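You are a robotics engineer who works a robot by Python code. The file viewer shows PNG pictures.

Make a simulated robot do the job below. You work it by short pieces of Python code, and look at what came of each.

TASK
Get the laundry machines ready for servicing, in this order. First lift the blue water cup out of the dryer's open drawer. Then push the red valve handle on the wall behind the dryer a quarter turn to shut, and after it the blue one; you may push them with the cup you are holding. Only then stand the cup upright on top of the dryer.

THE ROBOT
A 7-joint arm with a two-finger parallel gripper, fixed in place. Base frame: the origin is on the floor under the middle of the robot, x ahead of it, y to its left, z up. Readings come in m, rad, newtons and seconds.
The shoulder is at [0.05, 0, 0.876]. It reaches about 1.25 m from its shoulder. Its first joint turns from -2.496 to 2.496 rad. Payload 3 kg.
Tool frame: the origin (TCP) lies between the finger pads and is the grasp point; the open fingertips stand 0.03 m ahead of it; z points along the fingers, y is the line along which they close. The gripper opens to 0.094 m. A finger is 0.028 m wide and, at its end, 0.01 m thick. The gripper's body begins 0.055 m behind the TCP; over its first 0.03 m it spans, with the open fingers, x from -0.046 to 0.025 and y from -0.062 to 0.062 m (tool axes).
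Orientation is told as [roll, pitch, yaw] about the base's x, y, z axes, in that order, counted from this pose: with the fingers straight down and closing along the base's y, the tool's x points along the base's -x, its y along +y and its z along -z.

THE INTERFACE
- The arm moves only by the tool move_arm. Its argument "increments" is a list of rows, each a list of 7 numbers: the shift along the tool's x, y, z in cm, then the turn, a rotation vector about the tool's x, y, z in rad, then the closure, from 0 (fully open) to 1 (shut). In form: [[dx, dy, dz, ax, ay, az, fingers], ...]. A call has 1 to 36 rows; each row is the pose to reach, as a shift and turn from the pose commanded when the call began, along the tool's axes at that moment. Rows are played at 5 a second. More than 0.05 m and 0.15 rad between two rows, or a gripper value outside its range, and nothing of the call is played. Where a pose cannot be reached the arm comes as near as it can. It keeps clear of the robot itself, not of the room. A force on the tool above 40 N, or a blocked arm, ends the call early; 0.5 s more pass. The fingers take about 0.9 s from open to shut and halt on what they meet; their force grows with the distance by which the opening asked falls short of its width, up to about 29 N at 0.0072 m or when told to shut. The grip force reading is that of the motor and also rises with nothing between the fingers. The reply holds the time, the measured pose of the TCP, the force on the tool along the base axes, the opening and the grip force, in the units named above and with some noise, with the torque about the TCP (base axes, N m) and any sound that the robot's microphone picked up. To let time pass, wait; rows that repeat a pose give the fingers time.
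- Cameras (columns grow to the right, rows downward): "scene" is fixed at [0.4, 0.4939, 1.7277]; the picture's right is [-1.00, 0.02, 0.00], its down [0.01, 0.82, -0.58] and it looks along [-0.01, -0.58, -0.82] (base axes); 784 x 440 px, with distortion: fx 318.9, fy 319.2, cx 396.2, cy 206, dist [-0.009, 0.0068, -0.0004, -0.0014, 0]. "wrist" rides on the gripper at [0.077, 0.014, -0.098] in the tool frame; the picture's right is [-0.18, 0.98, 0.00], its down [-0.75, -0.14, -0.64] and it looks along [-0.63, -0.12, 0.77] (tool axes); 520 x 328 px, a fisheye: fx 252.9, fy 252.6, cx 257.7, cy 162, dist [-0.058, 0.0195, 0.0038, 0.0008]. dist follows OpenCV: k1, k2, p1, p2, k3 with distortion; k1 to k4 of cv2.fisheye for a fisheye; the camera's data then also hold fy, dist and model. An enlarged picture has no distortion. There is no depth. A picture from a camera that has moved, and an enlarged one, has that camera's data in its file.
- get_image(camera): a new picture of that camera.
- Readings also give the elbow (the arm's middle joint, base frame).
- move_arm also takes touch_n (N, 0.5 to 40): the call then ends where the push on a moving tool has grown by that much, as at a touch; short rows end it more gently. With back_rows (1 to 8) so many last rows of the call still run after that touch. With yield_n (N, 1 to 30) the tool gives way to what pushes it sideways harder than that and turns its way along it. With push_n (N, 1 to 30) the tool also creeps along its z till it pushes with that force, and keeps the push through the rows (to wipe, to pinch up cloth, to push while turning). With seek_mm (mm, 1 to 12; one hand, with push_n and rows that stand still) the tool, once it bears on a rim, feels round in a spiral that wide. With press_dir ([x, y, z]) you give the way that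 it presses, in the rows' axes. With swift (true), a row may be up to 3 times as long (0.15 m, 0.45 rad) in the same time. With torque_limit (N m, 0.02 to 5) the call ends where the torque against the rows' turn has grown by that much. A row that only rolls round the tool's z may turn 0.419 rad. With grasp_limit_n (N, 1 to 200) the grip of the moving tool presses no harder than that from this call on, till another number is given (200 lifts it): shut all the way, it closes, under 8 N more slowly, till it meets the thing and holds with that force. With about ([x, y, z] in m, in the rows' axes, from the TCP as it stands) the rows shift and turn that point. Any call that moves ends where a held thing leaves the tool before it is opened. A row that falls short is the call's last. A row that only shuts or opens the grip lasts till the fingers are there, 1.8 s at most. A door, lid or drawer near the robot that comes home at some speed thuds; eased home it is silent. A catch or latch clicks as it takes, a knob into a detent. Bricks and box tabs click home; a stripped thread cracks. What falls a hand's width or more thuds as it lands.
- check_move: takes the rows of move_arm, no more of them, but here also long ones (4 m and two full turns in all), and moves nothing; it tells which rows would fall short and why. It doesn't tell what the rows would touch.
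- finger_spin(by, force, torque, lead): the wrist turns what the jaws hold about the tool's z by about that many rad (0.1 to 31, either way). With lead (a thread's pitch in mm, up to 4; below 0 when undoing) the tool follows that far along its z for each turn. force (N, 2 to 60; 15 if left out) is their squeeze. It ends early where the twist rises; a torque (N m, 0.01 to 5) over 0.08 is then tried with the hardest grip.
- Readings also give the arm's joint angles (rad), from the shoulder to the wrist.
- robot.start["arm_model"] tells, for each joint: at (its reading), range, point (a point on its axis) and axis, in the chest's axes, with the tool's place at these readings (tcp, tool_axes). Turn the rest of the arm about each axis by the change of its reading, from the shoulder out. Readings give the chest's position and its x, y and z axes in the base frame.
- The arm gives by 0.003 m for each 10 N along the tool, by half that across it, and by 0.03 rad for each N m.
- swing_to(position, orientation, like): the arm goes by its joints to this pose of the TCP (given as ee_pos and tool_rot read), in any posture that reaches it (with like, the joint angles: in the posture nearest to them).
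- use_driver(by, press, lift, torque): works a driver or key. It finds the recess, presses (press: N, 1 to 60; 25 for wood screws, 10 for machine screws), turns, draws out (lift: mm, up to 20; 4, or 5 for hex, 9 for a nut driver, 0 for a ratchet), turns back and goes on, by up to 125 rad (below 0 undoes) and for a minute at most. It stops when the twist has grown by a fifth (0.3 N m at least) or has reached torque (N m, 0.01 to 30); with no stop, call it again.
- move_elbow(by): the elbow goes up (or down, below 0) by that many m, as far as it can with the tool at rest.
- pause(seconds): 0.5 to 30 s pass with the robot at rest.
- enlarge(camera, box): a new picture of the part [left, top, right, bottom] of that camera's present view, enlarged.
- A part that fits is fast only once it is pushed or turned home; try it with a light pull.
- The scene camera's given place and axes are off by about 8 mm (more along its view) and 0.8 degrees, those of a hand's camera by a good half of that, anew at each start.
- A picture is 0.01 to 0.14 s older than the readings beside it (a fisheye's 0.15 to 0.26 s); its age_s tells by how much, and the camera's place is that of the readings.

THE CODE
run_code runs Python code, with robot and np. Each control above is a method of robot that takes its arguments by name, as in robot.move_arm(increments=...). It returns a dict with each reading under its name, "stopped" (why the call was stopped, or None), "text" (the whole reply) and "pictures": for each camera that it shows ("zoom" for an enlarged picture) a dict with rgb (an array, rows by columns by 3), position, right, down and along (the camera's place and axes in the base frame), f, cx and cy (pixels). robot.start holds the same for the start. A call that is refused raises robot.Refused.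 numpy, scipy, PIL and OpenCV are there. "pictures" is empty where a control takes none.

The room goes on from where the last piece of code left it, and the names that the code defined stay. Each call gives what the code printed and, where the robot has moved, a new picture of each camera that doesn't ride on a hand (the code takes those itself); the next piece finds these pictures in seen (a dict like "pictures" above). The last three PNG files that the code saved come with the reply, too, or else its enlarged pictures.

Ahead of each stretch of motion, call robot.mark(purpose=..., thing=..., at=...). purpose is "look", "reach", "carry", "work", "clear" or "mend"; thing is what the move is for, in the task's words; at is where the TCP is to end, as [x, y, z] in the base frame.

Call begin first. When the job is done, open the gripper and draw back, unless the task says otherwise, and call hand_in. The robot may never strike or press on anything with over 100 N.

Request:
begin()

```text
The code runs in /workdir/runs/start0.
t: 0.0
ee_pos: [0.4083, -0.1901, 1.288]
tool_rot: [0.002, 0.0, 0.0]
wrist_force: [-0.6, 0.6, -0.2]
torque: [0.01, 0.02, -0.02]
width: 0.0942
grip_force: 0.0
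joint angles: [0.482, -0.016, -0.014, 0.358, 0.021, 0.585, -0.478]
elbow: [0.1688, -0.0548, 1.5582]
chest position: [-0.0009, -0.0063, 0.9623]
chest axes: [[1.0, -0.0004, -0.0001], [0.0004, 1.0, 0.0074], [0.0001, -0.0074, 1.0]]
at 0 s; pictures: scene
```

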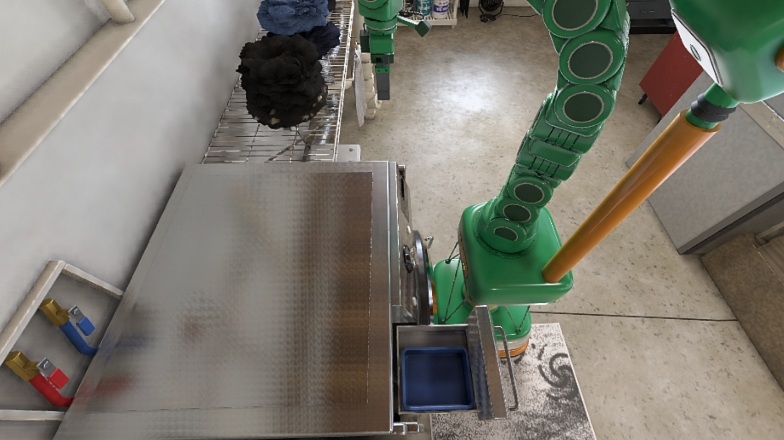

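```python
import numpy as np, cv2
from PIL import Image
print({k:v for k,v in robot.start.items() if k not in('pictures','text')})
s=robot.start['pictures']['scene']
print({k:v for k,v in s.items() if k!='rgb'})
w=robot.get_image(camera='wrist')
print({k:v for k,v in w['pictures']['wrist'].items() if k!='rgb'})
Image.fromarray(w['pictures']['wrist']['rgb']).save('w0.png')
z1=robot.enlarge(camera='scene',box=[370,290,540,440])
z2=robot.enlarge(camera='scene',box=[0,250,170,440])
Image.fromarray(z1['pictures']['zoom']['rgb']).save('z1.png')
Image.fromarray(z2['pictures']['zoom']['rgb']).save('z2.png')
for z in (z1,z2): print({k:(v if k!='rgb' else v.shape) for k,v in z['pictures']['zoom'].items()})
```

```text
{'stopped': None, 't': 0.0, 'ee_pos': [0.4083, -0.1901, 1.288], 'tool_rot': [0.002, 0.0, 0.0], 'wrist_force': [-0.6, 0.6, -0.2], 'torque': [0.01, 0.02, -0.02], 'width': 0.0942, 'grip_force': 0.0, 'joint angles': [0.482, -0.016, -0.014, 0.358, 0.021, 0.585, -0.478], 'elbow': [0.1688, -0.0548, 1.5582], 'chest position': [-0.0009, -0.0063, 0.9623], 'chest axes': [[1.0, -0.0004, -0.0001], [0.0004, 1.0, 0.0074], [0.0001, -0.0074, 1.0]], 'arm_model': {'at': [0.48154, -0.01518, -0.01344, 0.35744, 0.02164, 0.58469, -0.47787], 'range': [[-2.46091, 2.46091], [-0.41888, 0.64577], [-0.62832, 0.62832], [-0.29671, 0.64577], [-2.86234, 2.86234], [-0.68068, 0.68068], [-3.00197, 3.00197]], 'point': [[0.0499, 0.0065, -0.0863], [0.0466, 0.0101, 0.1623], [0.0405, 0.0157, 0.3257], [0.1697, -0.0419, 0.5922], [0.2411, -0.0788, 0.6076], [0.4084, -0.1668, 0.5213], [0.4084, -0.1676, 0.4613]], 'axis': [[0.0001, -0.0074, -1.0], [1.3893, 2.6588, -0.0197], [1.7708, -0.9246, 0.098], [1.8561, 3.5408, -0.1337], [0.8727, -0.4503, 0.1888], [1.3819, 2.6625, -0.0366], [0.0004, -0.014, -0.9999]], 'slides':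 [False, False, False, False, False, False, False], 'tcp': [0.4085, -0.1695, 0.3263], 'tool_axes': [[-1.0, 0.0008, -0.0004], [0.0008, 0.9999, -0.014], [0.0004, -0.014, -0.9999]]}}
{'position': array([0.4   , 0.4939, 1.7277]), 'right': array([-0.9999,  0.0152,  0.    ]), 'down': array([ 0.0124,  0.817 , -0.5765]), 'along': array([-0.0088, -0.5765, -0.8171]), 'f': 318.9, 'cx': 396.2, 'cy': 206.0, 'fy': 319.2, 'dist': array([-0.009 ,  0.0068, -0.0004, -0.0014,  0.    ]), 'model': 'radial', 'age_s': 0.06}
{'position': array([ 0.3298, -0.1747,  1.3857]), 'right': array([0.1856, 0.9826, 0.0016]), 'down': array([ 0.7529, -0.1432,  0.6423]), 'along': array([ 0.6315, -0.1181, -0.7664]), 'f': 252.9, 'cx': 257.7, 'cy': 162.0, 'fy': 252.6, 'dist': array([-0.058 ,  0.0195,  0.0038,  0.0008]), 'model': 'fisheye', 'age_s': 0.225}
{'position': array([0.4   , 0.4939, 1.7277]), 'right': array([-0.9999,  0.0152,  0.    ]), 'down': array([ 0.0124,  0.817 , -0.5765]), 'along': array([-0.0088, -0.5765, -0.8171]), 'f': 936.0, 'cx': 217.8, 'cy': -246.5, 'age_s': 0.06, 'rgb': (443, 784, 3)}
{'position': array([0.4   , 0.4939, 1.7277]), 'right': array([-0.9999,  0.0152,  0.    ]), 'down': array([ 0.0124,  0.817 , -0.5765]), 'along': array([-0.0088, -0.5765, -0.8171]), 'f': 743.5, 'cx': 971.5, 'cy': -102.4, 'age_s': 0.06, 'rgb': (443, 784, 3)}
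at 0 s; pictures: w0.png, z1.png, z2.png
```

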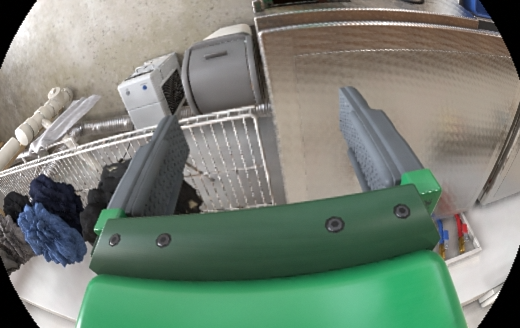

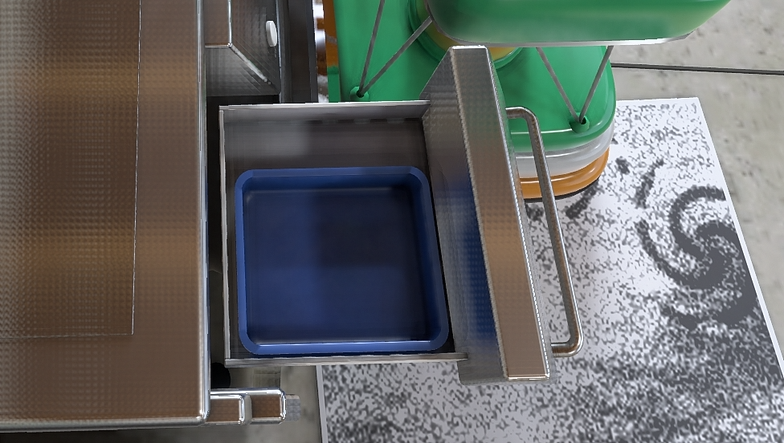

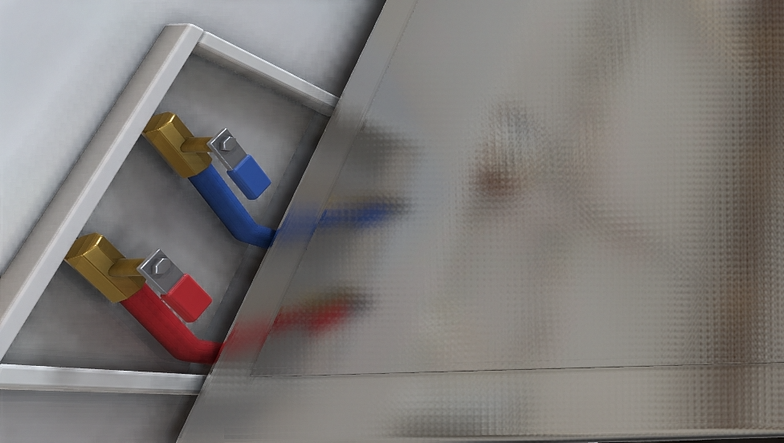

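```python
def zoom(cam,box,name):
    z=robot.enlarge(camera=cam,box=box)['pictures']['zoom']
    Image.fromarray(z['rgb']).save(name)
    print(name,{k:(np.round(v,4) if k!='rgb' else v.shape) for k,v in z.items()})
    return z
za=zoom('scene',[0,335,100,420],'za.png')
zb=zoom('scene',[25,285,125,370],'zb.png')
zc=zoom('wrist',[420,195,500,275],'zc.png')
```

```text
za.png {'position': array([0.4   , 0.4939, 1.7277]), 'right': array([-0.9999,  0.0152,  0.    ]), 'down': array([ 0.0124,  0.817 , -0.5765]), 'along': array([-0.0088, -0.5765, -0.8171]), 'f': np.float64(1655.8), 'cx': np.float64(2163.8), 'cy': np.float64(-665.7), 'age_s': np.float64(0.06), 'rgb': (443, 784, 3)}
zb.png {'position': array([0.4   , 0.4939, 1.7277]), 'right': array([-0.9999,  0.0152,  0.    ]), 'down': array([ 0.0124,  0.817 , -0.5765]), 'along': array([-0.0088, -0.5765, -0.8171]), 'f': np.float64(1659.1), 'cx': np.float64(2056.7), 'cy': np.float64(-410.2), 'age_s': np.float64(0.06), 'rgb': (443, 784, 3)}
zc.png {'position': array([ 0.3298, -0.1747,  1.3857]), 'right': array([0.1856, 0.9826, 0.0016]), 'down': array([ 0.7529, -0.1432,  0.6423]), 'along': array([ 0.6315, -0.1181, -0.7664]), 'f': np.float64(531.8), 'cx': np.float64(-412.6), 'cy': np.float64(0.3), 'age_s': np.float64(0.225), 'rgb': (520, 520, 3)}
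at 0 s; pictures: za.png, zb.png, zc.png
```

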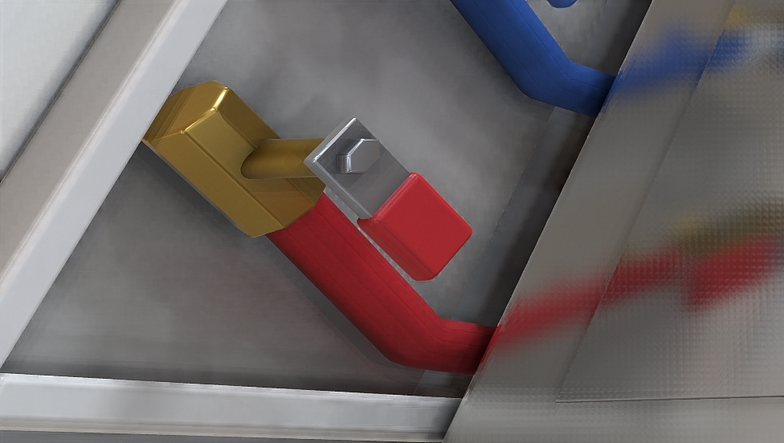

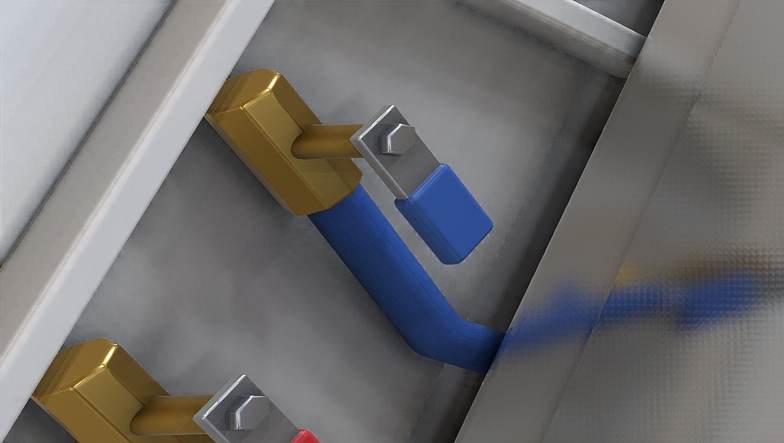

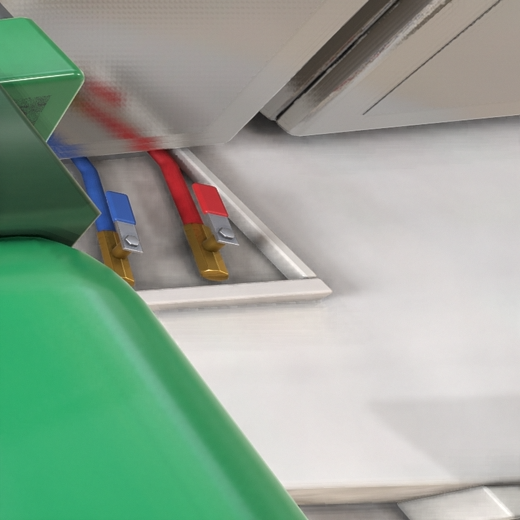

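```python
def ray(c,u,v):
    if 'dist' in c:
        K=np.array([[c['f'],0,c['cx']],[0,c['fy'],c['cy']],[0,0,1.]])
        p=np.array([[[u,v]]],float)
        if c['model']=='fisheye': x,y=cv2.fisheye.undistortPoints(p,K,np.array(c['dist'],float))[0,0]
        else: x,y=cv2.undistortPoints(p,K,np.array(c['dist'],float))[0,0]
    else:
        x=(u-c['cx'])/c['f']; y=(v-c['cy'])/c['f']
    d=x*np.array(c['right'])+y*np.array(c['down'])+np.array(c['along'])
    return np.array(c['position'],float),d/np.linalg.norm(d)
def tri(*obs):
    A=np.zeros((3,3));b=np.zeros(3);R=[]
    for c,u,v in obs:
        o,d=ray(c,u,v);M=np.eye(3)-np.outer(d,d);A+=M;b+=M@o;R.append((o,M))
    p=np.linalg.solve(A,b)
    return np.round(p,4),[round(float(np.linalg.norm(M@(p-o))),4) for o,M in R]
def onp(c,u,v,ax,val):
    o,d=ray(c,u,v);return np.round(o+d*(val-o[ax])/d[ax],4)
def proj(c,P):
    q=np.array(P,float)-np.array(c['position']);q=np.array([q@c['right'],q@c['down'],q@c['along']])
    if 'dist' in c:
        K=np.array([[c['f'],0,c['cx']],[0,c['fy'],c['cy']],[0,0,1.]])
        if c['model']=='fisheye': return cv2.fisheye.projectPoints(q.reshape(1,1,3),np.zeros(3),np.zeros(3),K,np.array(c['dist'],float))[0].ravel()
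        return cv2.projectPoints(q.reshape(1,1,3),np.zeros(3),np.zeros(3),K,np.array(c['dist'],float))[0].ravel()
    return np.array([c['cx']+c['f']*q[0]/q[2],c['cy']+c['f']*q[1]/q[2]])
print('red nut',tri((za,362,156),(zc,227,235)))
print('blue nut',tri((zb,399,138),(zc,133,240)))
print('red tip -y',tri((za,472,233),(zc,194,184)))
print('red tip +y',tri((za,430,279),(zc,216,186)))
print('blue tip -y',tri((zb,494,224),(zc,107,192)))
print('blue tip +y',tri((zb,456,264),(zc,127,194)))
W0=w['pictures']['wrist'];S0=s
zd=zoom('wrist',[240,0,320,80],'zd.png')
ze=zoom('wrist',[420,0,520,100],'ze.png')
zf=zoom('scene',[330,130,450,200],'zf.png')
```

```text
red nut (array([1.0015, 0.3903, 1.1147]), [0.0013, 0.0013])
blue nut (array([1.0015, 0.3   , 1.1139]), [0.0033, 0.0033])
red tip -y (array([1.0042, 0.4064, 1.0556]), [0.0017, 0.0017])
red tip +y (array([1.0026, 0.4221, 1.0626]), [0.0033, 0.0033])
blue tip -y (array([1.0042, 0.3149, 1.0562]), [0.0023, 0.0023])
blue tip +y (array([1.0041, 0.3318, 1.062 ]), [0.0035, 0.0035])
zd.png {'position': array([ 0.3298, -0.1747,  1.3857]), 'right': array([0.1856, 0.9826, 0.0016]), 'down': array([ 0.7529, -0.1432,  0.6423]), 'along': array([ 0.6315, -0.1181, -0.7664]), 'f': np.float64(1148.4), 'cx': np.float64(133.3), 'cy': np.float64(909.4), 'age_s': np.float64(0.225), 'rgb': (520, 520, 3)}
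ze.png {'position': array([ 0.3298, -0.1747,  1.3857]), 'right': array([0.1856, 0.9826, 0.0016]), 'down': array([ 0.7529, -0.1432,  0.6423]), 'along': array([ 0.6315, -0.1181, -0.7664]), 'f': np.float64(282.4), 'cx': np.float64(-85.8), 'cy': np.float64(605.4), 'age_s': np.float64(0.225), 'rgb': (520, 520, 3)}
zf.png {'position': array([0.4   , 0.4939, 1.7277]), 'right': array([-0.9999,  0.0152,  0.    ]), 'down': array([ 0.0124,  0.817 , -0.5765]), 'along': array([-0.0088, -0.5765, -0.8171]), 'f': np.float64(2019.3), 'cx': np.float64(430.9), 'cy': np.float64(481.1), 'age_s': np.float64(0.06), 'rgb': (443, 784, 3)}
at 0 s; pictures: zd.png, ze.png, zf.png
```

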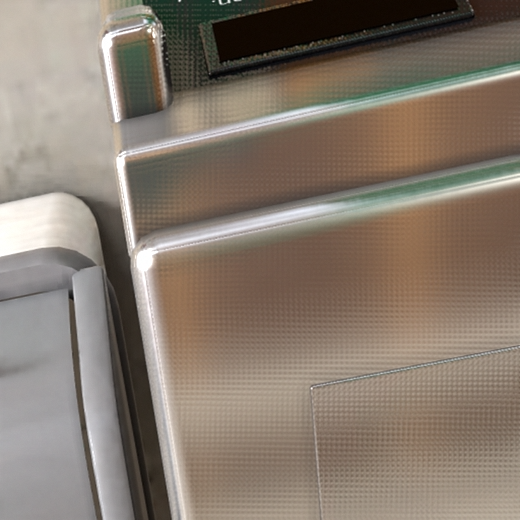

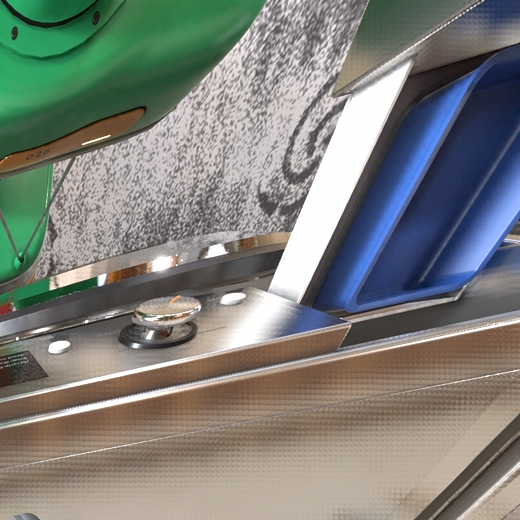

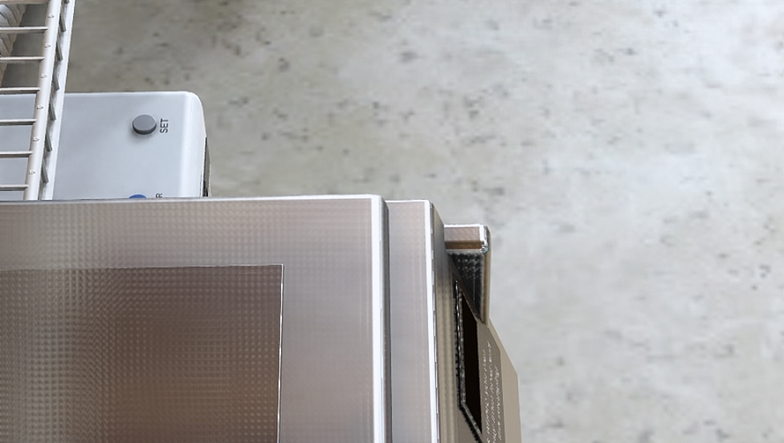

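```python
Z1=z1['pictures']['zoom'];Z2=z2['pictures']['zoom']
print('top inner line corner',tri((zd,312,387),(zf,283,265)))
print('top corner',tri((zd,146,259),(zf,377,199)))
print('panel corner',tri((zd,121,155),(zf,429,202)))
print('drawer corner inner -y (front)',tri((ze,413,60),(Z1,428,101)))
print('drawer corner -y rear',tri((ze,300,303),(Z1,222,108)))
print('cup corner +x -y',tri((ze,352,308),(Z1,242,172)))
print('cup corner -x -y',tri((ze,487,52),(Z1,421,170)))
zg=zoom('scene',[390,335,490,425],'zg.png')
zh=zoom('wrist',[465,0,520,50],'zh.png')
```

```text
top inner line corner (array([ 0.4528, -0.1401,  1.0036]), [0.008, 0.008])
top corner (array([ 0.4082, -0.185 ,  1.0012]), [0.0079, 0.0079])
panel corner (array([ 0.3823, -0.1872,  0.997 ]), [0.0084, 0.0084])
drawer corner inner -y (front) (array([0.2144, 0.2786, 0.9055]), [0.0031, 0.0031])
drawer corner -y rear (array([0.3746, 0.2823, 0.9031]), [0.0186, 0.0186])
cup corner +x -y (array([0.3746, 0.3346, 0.914 ]), [0.0034, 0.0034])
cup corner -x -y (array([0.2256, 0.3335, 0.9079]), [0.0061, 0.0061])
zg.png {'position': array([0.4   , 0.4939, 1.7277]), 'right': array([-0.9999,  0.0152,  0.    ]), 'down': array([ 0.0124,  0.817 , -0.5765]), 'along': array([-0.0088, -0.5765, -0.8171]), 'f': np.float64(1559.2), 'cx': np.float64(176.1), 'cy': np.float64(-631.4), 'age_s': np.float64(0.06), 'rgb': (443, 784, 3)}
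zh.png {'position': array([ 0.3298, -0.1747,  1.3857]), 'right': array([0.1856, 0.9826, 0.0016]), 'down': array([ 0.7529, -0.1432,  0.6423]), 'along': array([ 0.6315, -0.1181, -0.7664]), 'f': np.float64(356.5), 'cx': np.float64(-244.7), 'cy': np.float64(764.3), 'age_s': np.float64(0.225), 'rgb': (520, 520, 3)}
at 0 s; pictures: zg.png, zh.png
```

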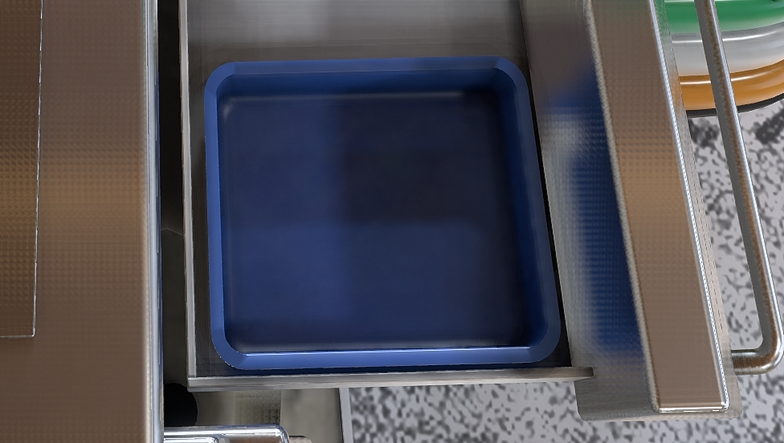

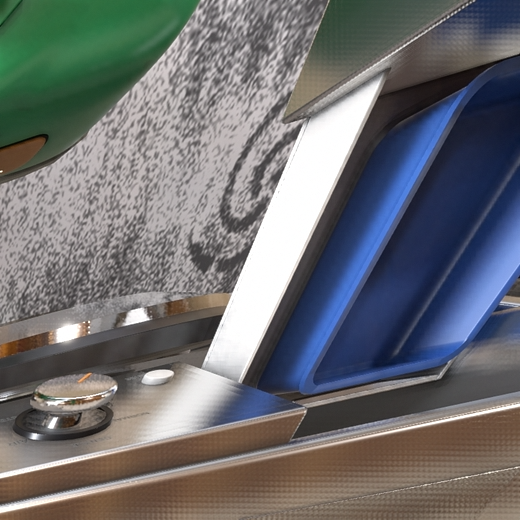

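```python
print('frame +y top corner wrist ray on x=1.03',onp(zc,331,291,0,1.03))
def line_y(o1,o2):
    # line parallel to y seen in two cams: intersect in xz
    (a,da),(b,db)=ray(*o1),ray(*o2)
    t=np.linalg.solve(np.array([[da[0],-db[0]],[da[2],-db[2]]]),(b-a)[[0,2]])
    return np.round(a+t[0]*da,4),np.round(b+t[1]*db,4)
print('dryer back edge',line_y((Z2,300,172),(zc,140,151)))
print('red bend',tri((za,432,348),(zc,166,163)))
print('blue bend',tri((zb,445,335),(zc,88,167)))
print('red body top',tri((za,190,100),(zc,214,276)))
print('red body bottom',tri((za,292,222),(zc,194,225)))
for zz in (1.0,):
    print('top corners',[onp(S0,u,v,2,zz) for u,v in [(186,164),(391,162),(391,432),(55,437)]])
print('cup',[onp(zg,u,v,2,0.91) for u,v in [(204,90),(212,340),(240,62),(500,56),(530,85),(560,335),(530,365),(240,369)]])
print('drawer',[onp(Z1,u,v,2,0.905) for u,v in [(222,108),(428,101),(226,363),(466,357)]])
zi=zoom('scene',[345,20,445,110],'zi.png')
for dy in (-0.047,-0.057,0.047,0.057):
    for dx in (-0.014,0.014):
        print(dy,dx,proj(zi,[0.4083+dx,-0.1901+dy,1.288-0.03]))
zj=zoom('scene',[0,0,300,300],'zj.png')
zk=zoom('wrist',[400,220,520,328],'zk.png')
```

```text
frame +y top corner wrist ray on x=1.03 [1.03   0.4583 1.1637]
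dryer back edge (array([1.0529, 0.2842, 0.9797]), array([1.0529, 0.4262, 0.9797]))
red bend (array([1.047 , 0.4368, 1.0028]), [0.0001, 0.0001])
blue bend (array([1.0464, 0.3452, 1.0029]), [0.0046, 0.0046])
red body top (array([1.0418, 0.3775, 1.14  ]), [0.0022, 0.0022])
red body bottom (array([1.0453, 0.4051, 1.0826]), [0.0008, 0.0008])
top corners [array([ 1.0366, -0.1873,  1.    ]), array([ 0.4057, -0.1862,  1.    ]), array([0.4093, 0.4962, 1.    ]), array([1.0268, 0.4913, 1.    ])]
cup [array([0.3842, 0.3443, 0.91  ]), array([0.3832, 0.4472, 0.91  ]), array([0.3663, 0.332 , 0.91  ]), array([0.2389, 0.3312, 0.91  ]), array([0.2261, 0.3445, 0.91  ]), array([0.2278, 0.4477, 0.91  ]), array([0.2429, 0.4588, 0.91  ]), array([0.3712, 0.4583, 0.91  ])]
drawer [array([0.3932, 0.2818, 0.905 ]), array([0.2175, 0.2787, 0.905 ]), array([0.3935, 0.4633, 0.905 ]), array([0.216 , 0.4623, 0.905 ])]
zi.png {'position': array([0.4   , 0.4939, 1.7277]), 'right': array([-0.9999,  0.0152,  0.    ]), 'down': array([ 0.0124,  0.817 , -0.5765]), 'along': array([-0.0088, -0.5765, -0.8171]), 'f': np.float64(1566.6), 'cx': np.float64(397.0), 'cy': np.float64(914.4), 'age_s': np.float64(0.06), 'rgb': (443, 784, 3)}
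-0.047 -0.014 [386.47167161 279.18014103]
-0.047 0.014 [331.98462275 279.66137967]
-0.057 -0.014 [386.25290325 267.91410146]
-0.057 0.014 [332.1532136  268.38849449]
0.047 -0.014 [388.69225267 393.53467271]
0.047 0.014 [330.27332079 394.08817276]
0.057 -0.014 [388.9474883  406.67868775]
0.057 0.014 [330.07661732 407.24081745]
zj.png {'position': array([0.4   , 0.4939, 1.7277]), 'right': array([-0.9999,  0.0152,  0.    ]), 'down': array([ 0.0124,  0.817 , -0.5765]), 'along': array([-0.0088, -0.5765, -0.8171]), 'f': np.float64(471.0), 'cx': np.float64(615.5), 'cy': np.float64(304.3), 'age_s': np.float64(0.06), 'rgb': (443, 784, 3)}
zk.png {'position': array([ 0.3298, -0.1747,  1.3857]), 'right': array([0.1856, 0.9826, 0.0016]), 'down': array([ 0.7529, -0.1432,  0.6423]), 'along': array([ 0.6315, -0.1181, -0.7664]), 'f': np.float64(277.4), 'cx': np.float64(-75.0), 'cy': np.float64(-75.0), 'age_s': np.float64(0.225), 'rgb': (520, 520, 3)}
at 0 s; pictures: zi.png, zj.png, zk.png
```

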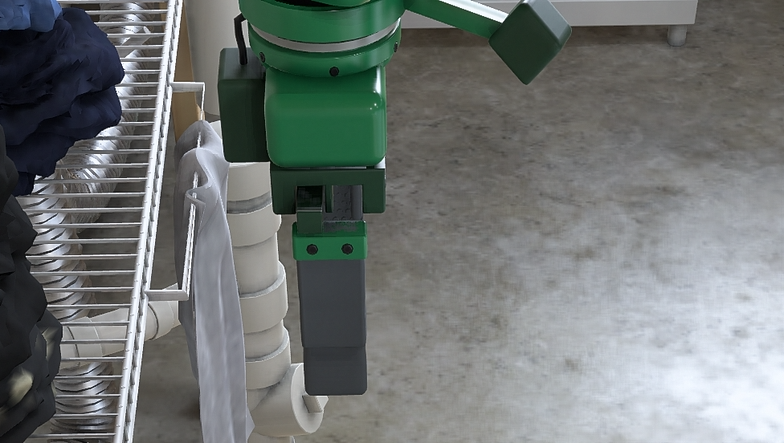

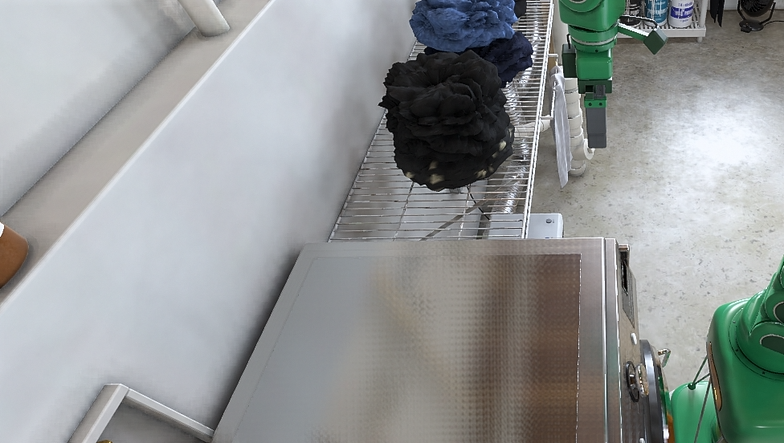

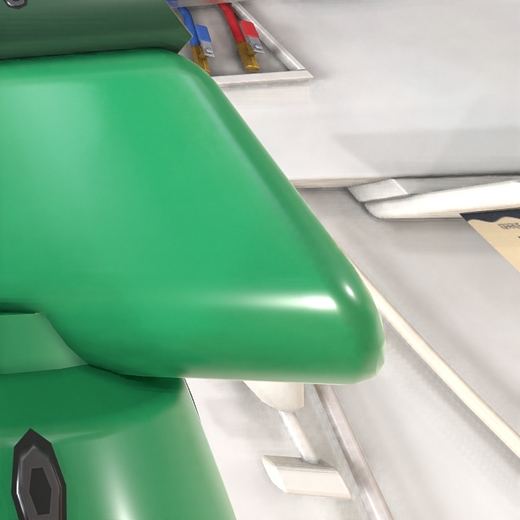

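```python
from scipy.spatial.transform import Rotation as Rot, Slerp
R0=np.diag([-1.,1,-1])
def RR(r,p,y): return Rot.from_euler('xyz',[r,p,y]).as_matrix()@R0
def Rd(r,p,y): return RR(*np.radians([r,p,y]))
class St: pass
st=St(); st.p=np.array(robot.start['ee_pos']); st.R=RR(0,0,0); st.g=0.0
def rows_of(poses):
    out=[]
    for p,R,g in poses:
        d=st.R.T@(np.array(p)-st.p)*100
        a=Rot.from_matrix(st.R.T@R).as_rotvec()
        out.append([float(x) for x in (*d,*a,g)])
    return out
def chk(poses):
    r=robot.check_move(increments=rows_of(poses)); print(r['text']); return r
for name,P,R in [('cup',[0.325,0.335,0.90],Rd(0,0,0)),('v0',[0.95,0.44,1.06],Rd(0,0,0)),('v1',[0.95,0.44,1.06],Rd(0,-20,0)),('v2',[0.87,0.44,1.06],Rd(0,0,-60)),('v3',[0.95,0.25,1.07],Rd(0,-20,20))]:
    print(name); chk([([0.325,0.335,1.15],Rd(0,0,0),0.5),(P,R,0.5)])
print(Rd(0,-20,0)[:,2])
print('panel top',onp(Z1,452,48,0,0.2165),onp(Z1,510,378,0,0.215))
```

```text
cup
every row is in reach
v0
would fall short: row 2 (row 2: joint 6 at its end (1 is at the shoulder); short by 0.213 m and 0.0 rad; no clear posture reaches the last pose from here)
v1
would fall short: row 2 (row 2: the arm can't take that pose from this posture; short by 0.131 m and 0.07 rad; no clear posture reaches the last pose from here; it does with the tool turned by [0.349, -0.367, 0.122] rad about the base axes)
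v2
would fall short: row 2 (row 2: joint 6 at its end (1 is at the shoulder); short by 0.133 m and 0.244 rad; no clear posture reaches the last pose from here; it does with the tool turned by [0.262, -0.454, 0.0] rad about the base axes)
v3
would fall short: row 2 (row 2: the arm can't take that pose from this posture; short by 0.033 m and 0.017 rad; no clear posture reaches the last pose from here; it does with the tool turned by [0.227, -0.122, 0.07] rad about the base axes)
[ 0.34202014  0.         -0.93969262]
panel top [0.2165 0.2668 1.0094] [0.215  0.4781 1.0167]
at 0 s; pictures: scene
```

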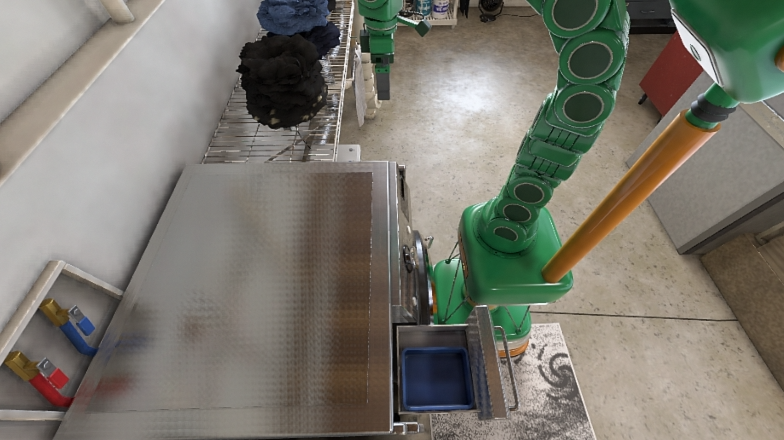

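```python
def ok(P,R,via=True):
    poses=[([0.325,0.335,1.15],Rd(0,0,0),0.5),([0.6,0.35,1.15],R,0.5),(P,R,0.5)]
    r=robot.check_move(increments=rows_of(poses)); return 'every row is in reach' in r['text'], r['text']
def Rlean(az,tilt,yaw):
    # fingers lean toward azimuth az by tilt, after yaw
    ax=np.array([np.sin(np.radians(az)),-np.cos(np.radians(az)),0])
    return Rot.from_rotvec(ax*np.radians(tilt)).as_matrix()@Rd(0,0,yaw)
print(Rlean(20,30,0)[:,2])
for tilt in (0,10,20,30,40,50,60):
    out=[]
    for y in (0.30,0.42):
        lo,hi=0.6,1.1
        for i in range(6):
            m=(lo+hi)/2
            if ok([m,y,1.07],Rlean(22,tilt,-60))[0]: lo=m
            else: hi=m
        out.append(round(lo,3))
    print(tilt,out)
```

```text
[ 0.46984631  0.17101007 -0.8660254 ]
0 [0.803, 0.748]
10 [0.858, 0.803]
20 [0.905, 0.858]
30 [0.959, 0.905]
40 [0.998, 0.952]
50 [1.038, 0.991]
60 [1.069, 1.03]
at 0 s; pictures: scene
```

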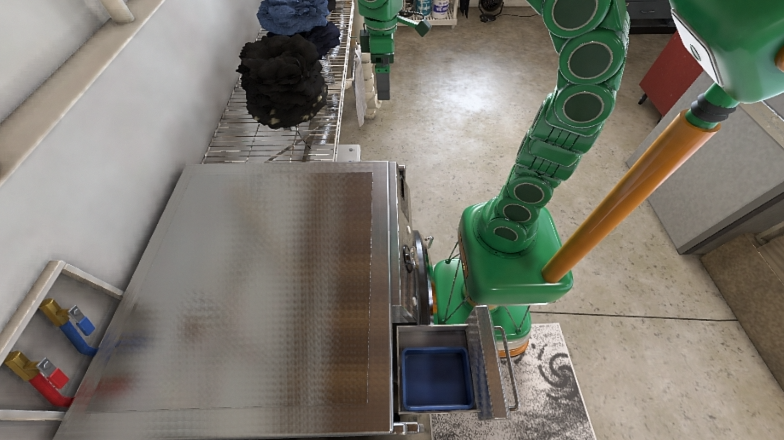

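```python
zl=zoom('wrist',[480,0,520,30],'zl.png')
Image.fromarray(cv2.resize(zl['rgb'],None,fx=2,fy=2,interpolation=cv2.INTER_CUBIC)).save('zl.png')
zm=zoom('scene',[395,343,478,416],'zm.png')
im=np.clip((zm['rgb']/255.)**0.6*255,0,255).astype(np.uint8)
Image.fromarray(cv2.resize(im,None,fx=2,fy=2,interpolation=cv2.INTER_CUBIC)).save('zm.png')
for nm,(u,v),y in [('near rim',(380,248),0.333),('near outer bottom',(330,250),0.336),('far bottom',(455,250),0.45),('far rim',(490,310),0.457)]:
    print(nm,onp(zh,u,v,1,y))
```

```text
zl.png {'position': array([ 0.3298, -0.1747,  1.3857]), 'right': array([0.1856, 0.9826, 0.0016]), 'down': array([ 0.7529, -0.1432,  0.6423]), 'along': array([ 0.6315, -0.1181, -0.7664]), 'f': np.float64(420.8), 'cx': np.float64(-382.6), 'cy': np.float64(902.2), 'age_s': np.float64(0.225), 'rgb': (520, 520, 3)}
zm.png {'position': array([0.4   , 0.4939, 1.7277]), 'right': array([-0.9999,  0.0152,  0.    ]), 'down': array([ 0.0124,  0.817 , -0.5765]), 'along': array([-0.0088, -0.5765, -0.8171]), 'f': np.float64(1923.1), 'cx': np.float64(147.0), 'cy': np.float64(-827.2), 'age_s': np.float64(0.06), 'rgb': (443, 784, 3)}
near rim [0.2923 0.333  0.9109]
near outer bottom [0.2823 0.336  0.8695]
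far bottom [0.3018 0.45   0.8623]
far rim [0.3463 0.457  0.9075]
at 0 s; pictures: zl.png, zm.png
```

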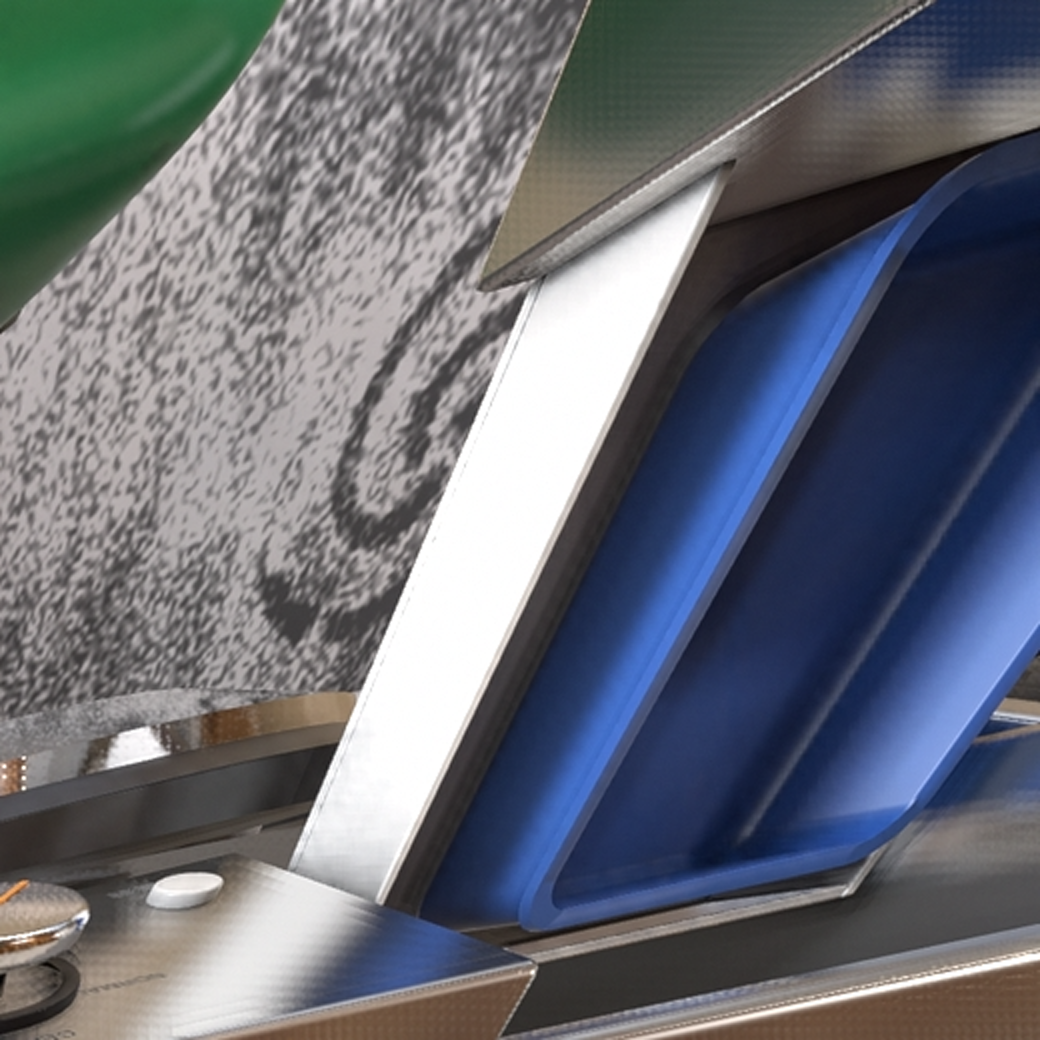

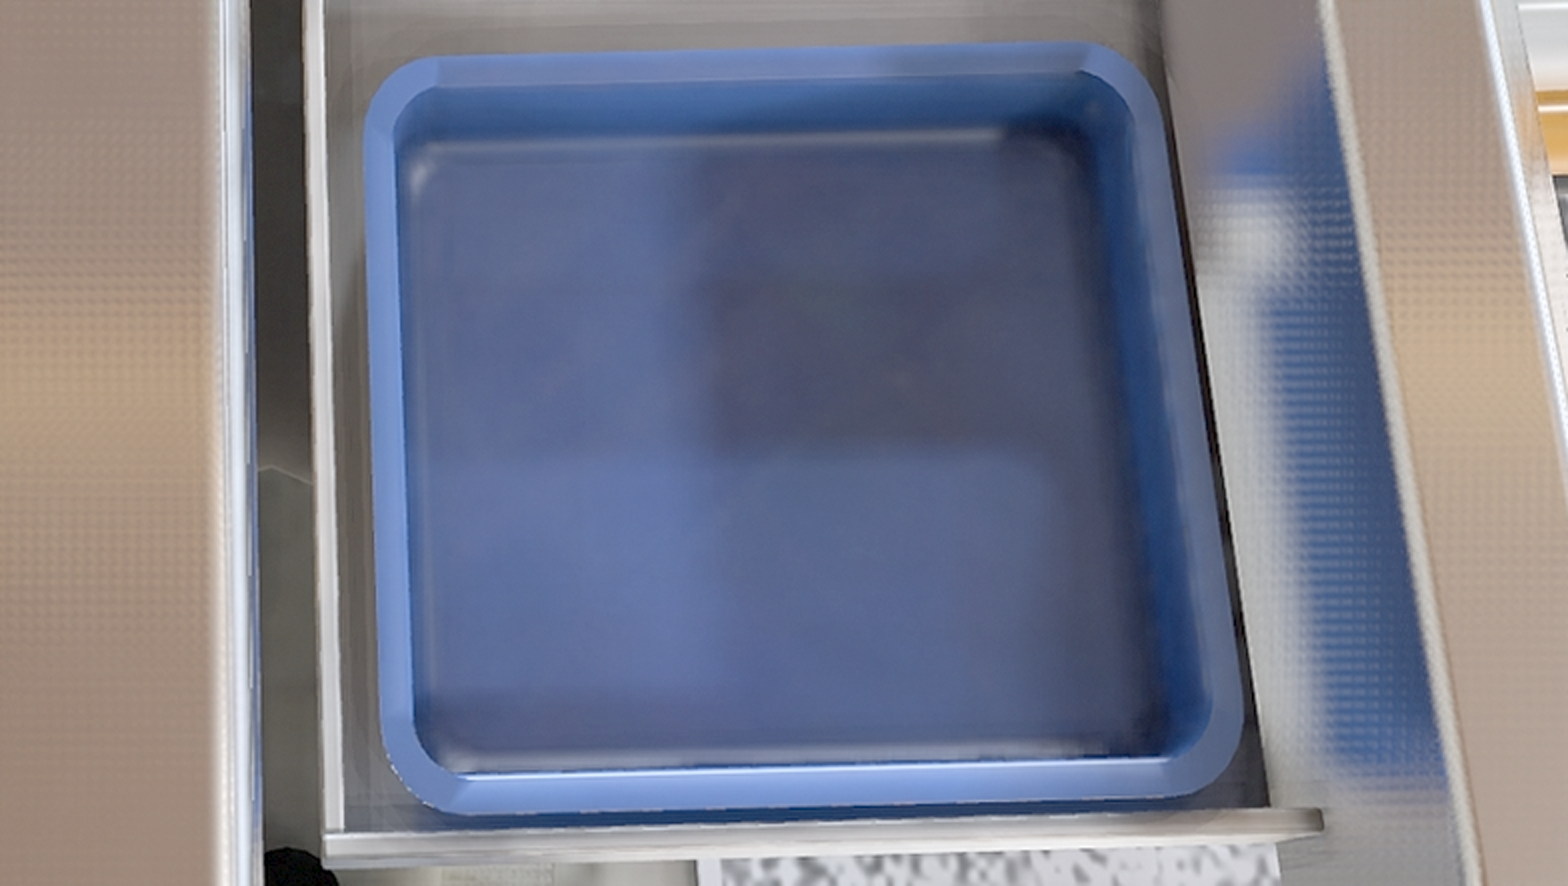

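```python
zn=zoom('wrist',[432,205,482,265],'zn.png')
Image.fromarray(cv2.resize(zn['rgb'],None,fx=2,fy=2,interpolation=cv2.INTER_CUBIC)).save('zn.png')
zo=zoom('scene',[380,215,450,340],'zo.png')
zp=zoom('wrist',[340,0,480,60],'zp.png')
Image.fromarray(cv2.resize(zp['rgb'],None,fx=2,fy=2,interpolation=cv2.INTER_CUBIC)).save('zp.png')
Image.fromarray(cv2.resize(zo['rgb'],None,fx=2,fy=2,interpolation=cv2.INTER_CUBIC)).save('zo.png')
```

```text
zn.png {'position': array([ 0.3298, -0.1747,  1.3857]), 'right': array([0.1856, 0.9826, 0.0016]), 'down': array([ 0.7529, -0.1432,  0.6423]), 'along': array([ 0.6315, -0.1181, -0.7664]), 'f': np.float64(892.2), 'cx': np.float64(-772.1), 'cy': np.float64(-132.6), 'age_s': np.float64(0.225), 'rgb': (520, 520, 3)}
zo.png {'position': array([0.4   , 0.4939, 1.7277]), 'right': array([-0.9999,  0.0152,  0.    ]), 'down': array([ 0.0124,  0.817 , -0.5765]), 'along': array([-0.0088, -0.5765, -0.8171]), 'f': np.float64(1128.7), 'cx': np.float64(325.0), 'cy': np.float64(-31.8), 'age_s': np.float64(0.06), 'rgb': (443, 784, 3)}
zp.png {'position': array([ 0.3298, -0.1747,  1.3857]), 'right': array([0.1856, 0.9826, 0.0016]), 'down': array([ 0.7529, -0.1432,  0.6423]), 'along': array([ 0.6315, -0.1181, -0.7664]), 'f': np.float64(292.2), 'cx': np.float64(-106.8), 'cy': np.float64(626.4), 'age_s': np.float64(0.225), 'rgb': (520, 520, 3)}
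at 0 s; pictures: zn.png, zp.png, zo.png
```

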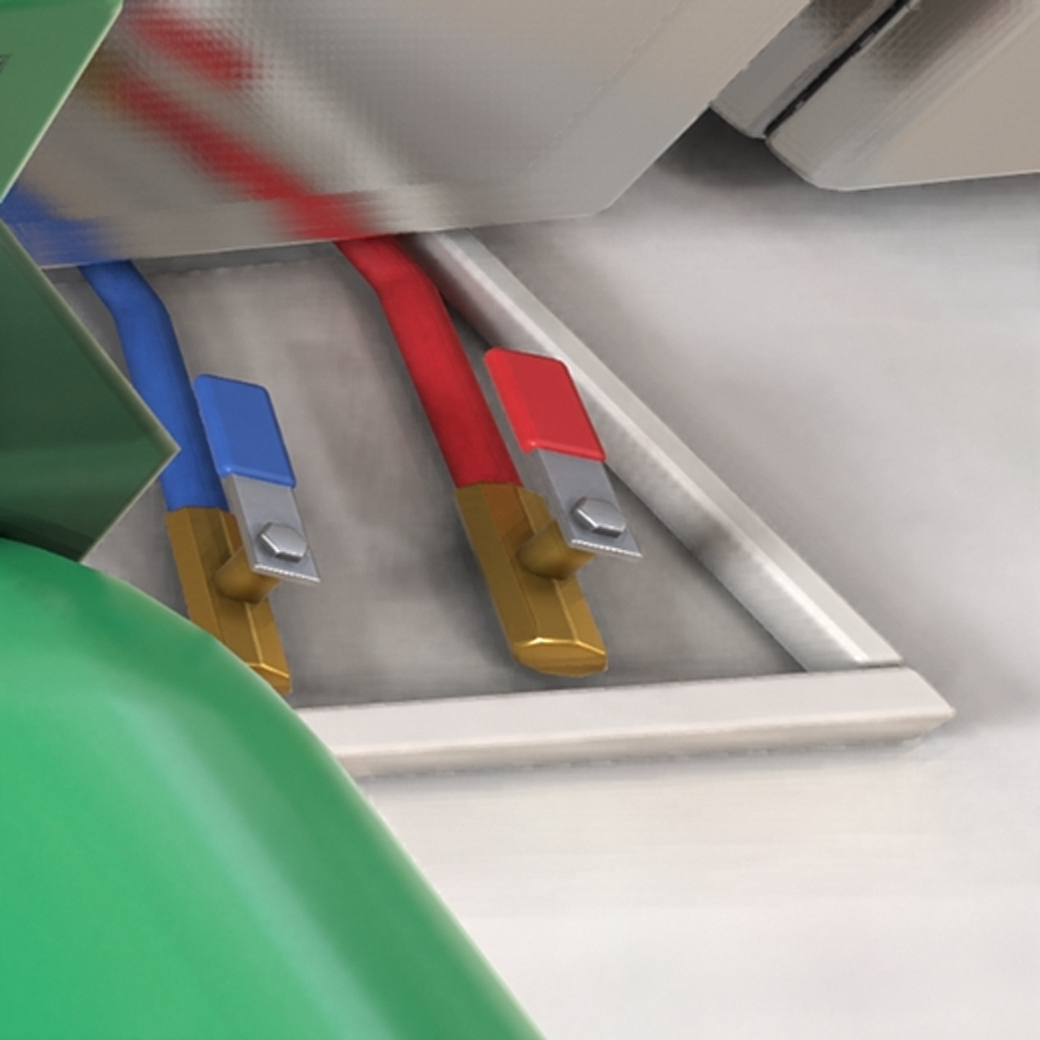

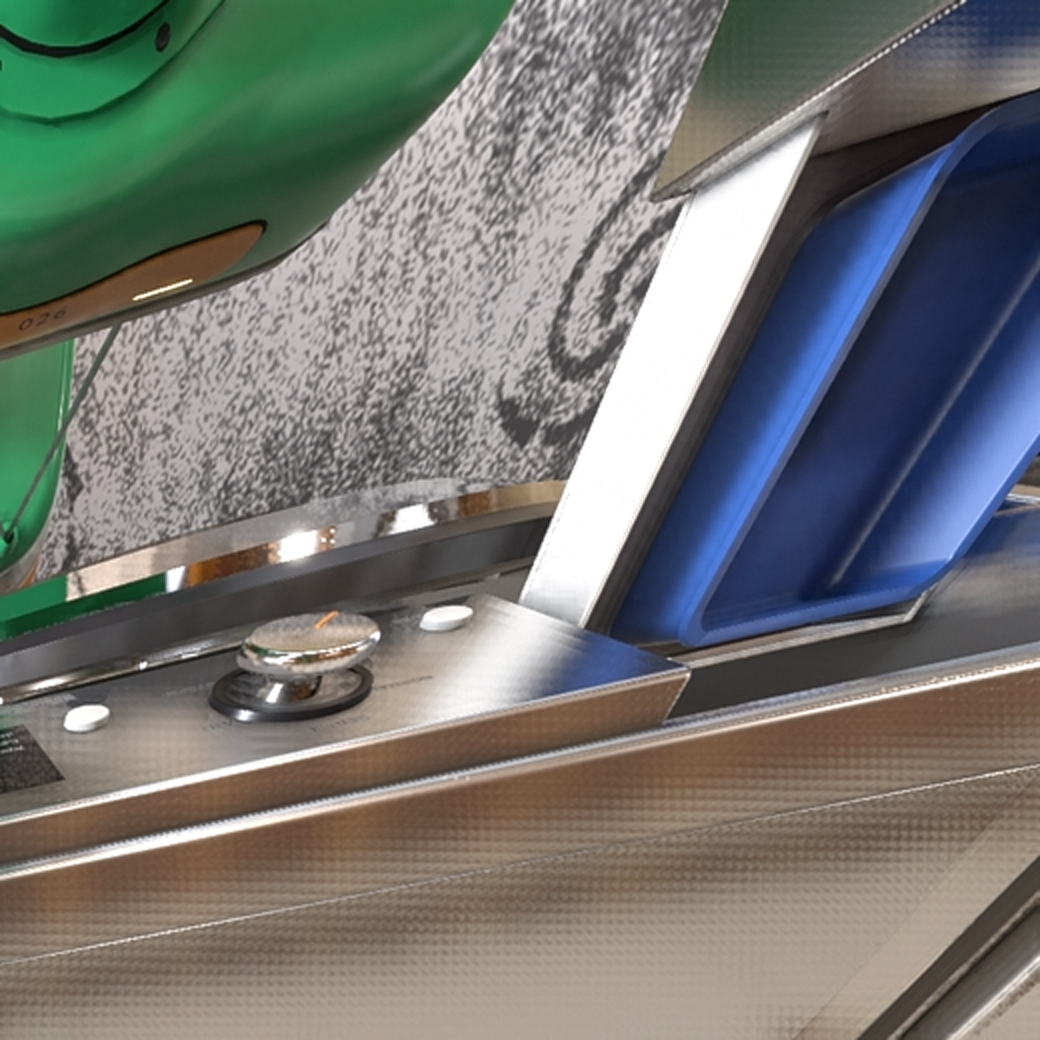

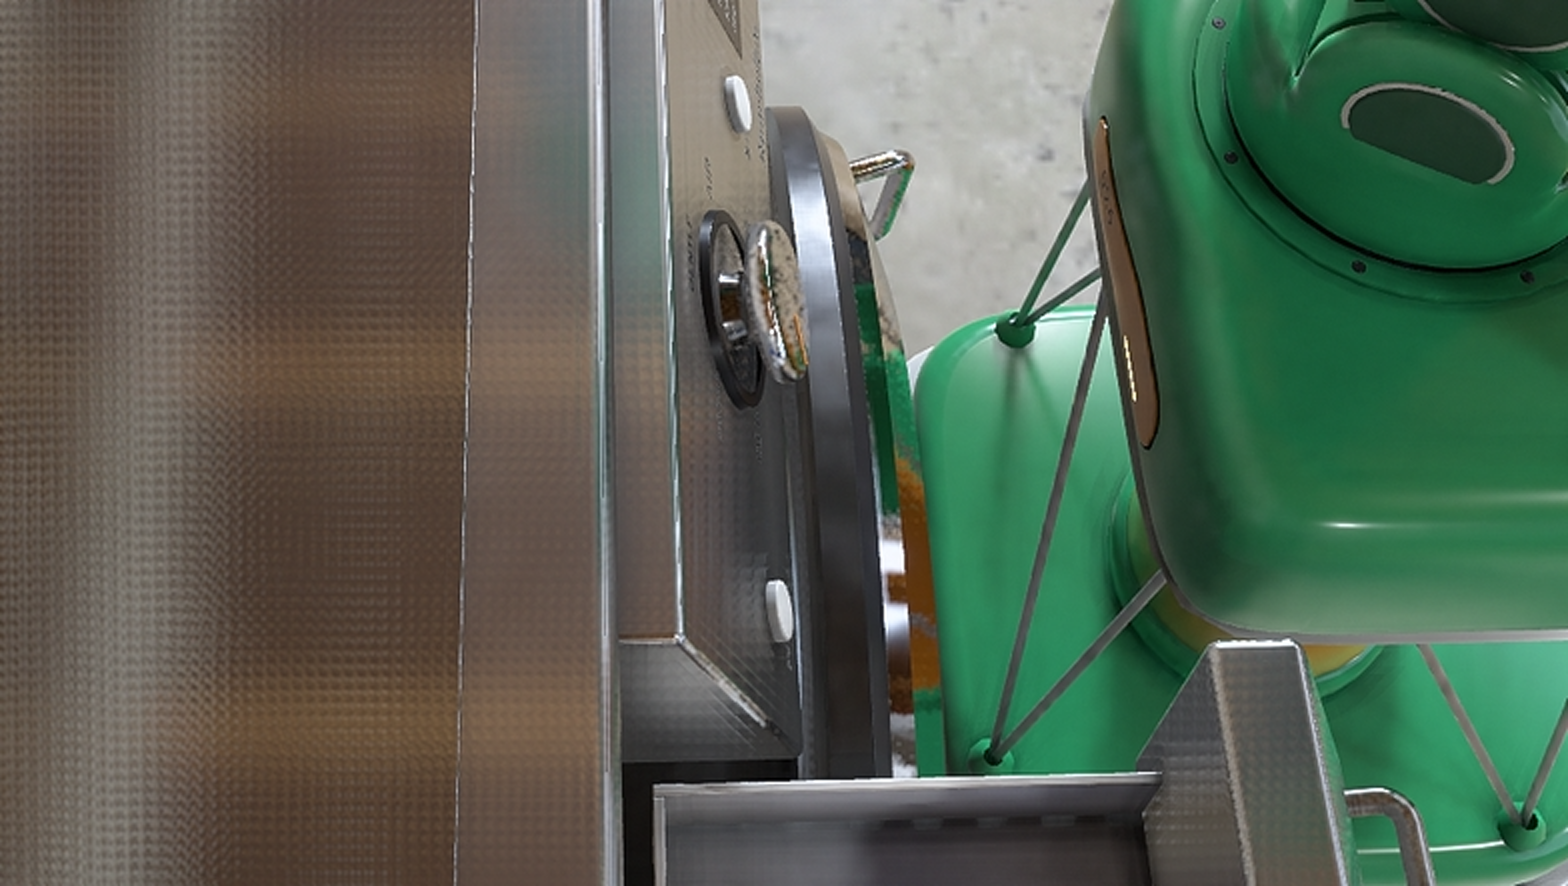

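```python
from scipy.optimize import least_squares
def corr(c,d):
    c=dict(c); B=np.array([c['right'],c['down'],c['along']]).T
    B2=B@Rot.from_rotvec(d[3:]).as_matrix()
    c['position']=np.array(c['position'])+B@d[:3]; c['right'],c['down'],c['along']=B2.T
    return c
h=lambda u,v:((u-0.5)/2,(v-0.5)/2)
# name -> list of (kind,cam,u,v)
PT={
 'rnut':[('s',za,363,156),('w',zn,*h(603,516))],
 'bnut':[('s',zb,400,138),('w',zn,*h(285,541))],
 'r_top_my':[('s',za,355,118),('w',zn,*h(571,541))],
 'r_top_py':[('s',za,305,159),('w',zn,*h(640,553))],
 'b_top_my':[('s',zb,391,105),('w',zn,*h(255,567))],
 'b_top_py':[('s',zb,351,139),('w',zn,*h(318,579))],
 'r_tip_my':[('s',za,472,233),('w',zn,*h(497,349))],
 'r_tip_py':[('s',za,431,279),('w',zn,*h(564,362))],
 'b_tip_my':[('s',zb,494,225),('w',zn,*h(208,375))],
 'b_tip_py':[('s',zb,459,264),('w',zn,*h(266,387))],
 'inner':[('s',zf,283,265),('w',zd,312,387)],
 'pcorner':[('s',zf,429,202),('w',zd,121,155)],
 'but1':[('s',zo,*h(741,103)),('w',zp,*h(87,716))],
 'but2':[('s',zo,*h(782,611)),('w',zp,*h(446,616))],
 'pcorner2':[('s',zo,*h(680,639)),('w',zp,*h(688,671))],
 'dr_front':[('s',zo,*h(1160,774)),('w',zp,*h(823,114))],
 'dr_rear_py':[('s',zm,*h(325,858)),('w',zl,*h(850,894))],
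 'rod':[('s',zo,*h(993,757)),('w',zp,*h(5,538))],
 'screw':[('s',zo,*h(1359,267)),('w',zp,*h(162,38))],
}
names=list(PT)
def fit(extra=None):
    P0=np.concatenate([tri(*[(c,u,v) for k,c,u,v in PT[n]])[0] for n in names])
    def res(x):
        D={'s':x[:6],'w':x[6:12]}; zt,xb,xi,xf=x[12:16]; P=x[16:].reshape(-1,3); r=[]
        for n,p in zip(names,P):
            for k,c,u,v in PT[n]:
                o,d=ray(corr(c,D[k]),u,v); q=p-o; r+=list(np.cross(d,q/np.linalg.norm(q))/0.001)
        def on(k,c,u,v):
            o,d=ray(corr(c,D[k]),u,v); return o+d*(zt-o[2])/d[2]
        for k,c,u,v in [('s',Z2,384,4),('s',Z2,180,440),('s',zj,303,245),('w',zn,*h(50,268)),('w',zn,*h(600,212))]: r.append((on(k,c,u,v)[0]-xb)/0.002)
        for k,c,u,v in [('s',zf,283,265),('s',zo,*h(456,870)),('w',zp,*h(0,963)),('w',zp,*h(1038,765))]: r.append((on(k,c,u,v)[0]-xi)/0.001)
        pi=dict(zip(names,P))
        r.append((pi['inner'][2]-zt)/0.001)
        r.append((pi['pcorner'][2]-pi['pcorner2'][2])/0.002)
        r.append((pi['dr_front'][2]-pi['dr_rear_py'][2])/0.002)
        r.append((pi['rnut'][2]-pi['bnut'][2])/0.001)
        r+=list((proj(corr(zi,D['s']),[0.4083,-0.1901+0.055,1.258])-[336,395])/3)
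        if extra: r+=extra(D)
        r+=list(x[:3]/[0.005,0.005,0.009])+list(x[3:6]/0.009)+list(x[6:9]/0.003)+list(x[9:12]/0.005)
        return np.array(r)
    sol=least_squares(res,np.concatenate([np.zeros(12),[0.99,1.03,0.45,0.4],P0]))
    x=sol.x; print('cost',sol.cost,'s',x[:6].round(4),'w',x[6:12].round(4),'zt,xb,xi',x[12:15].round(4))
    for n,p in zip(names,x[16:].reshape(-1,3)): print(n,p.round(4))
    return x
x=fit(); DS,DW=x[:6],x[6:12]
```

```text
cost 340.31368499406494 s [ 0.0137 -0.0069  0.0158 -0.0117 -0.0091  0.0147] w [-0.0046  0.0118 -0.005   0.0002 -0.0179 -0.0112] zt,xb,xi [0.9894 1.0349 0.4546]
rnut [1.0025 0.3769 1.1105]
bnut [1.0022 0.2857 1.1111]
r_top_my [1.0073 0.3661 1.1152]
r_top_py [1.0081 0.3803 1.1214]
b_top_my [1.0062 0.275  1.1172]
b_top_py [1.0071 0.2896 1.1226]
r_tip_my [1.0071 0.3939 1.0509]
r_tip_py [1.0074 0.409  1.0574]
b_tip_my [1.0042 0.3024 1.0537]
b_tip_py [1.006  0.3179 1.0585]
inner [ 0.4551 -0.1505  0.9891]
pcorner [ 0.3811 -0.2009  0.9775]
but1 [ 3.469e-01 -6.000e-04  8.960e-01]
but2 [0.3419 0.2089 0.8779]
pcorner2 [0.3826 0.2523 0.9848]
dr_front [0.2119 0.2755 0.8941]
dr_rear_py [0.3931 0.4589 0.8914]
rod [0.1763 0.1055 0.2611]
screw [0.0927 0.0389 0.7956]
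at 0 s; pictures: none, as the robot has not moved
```

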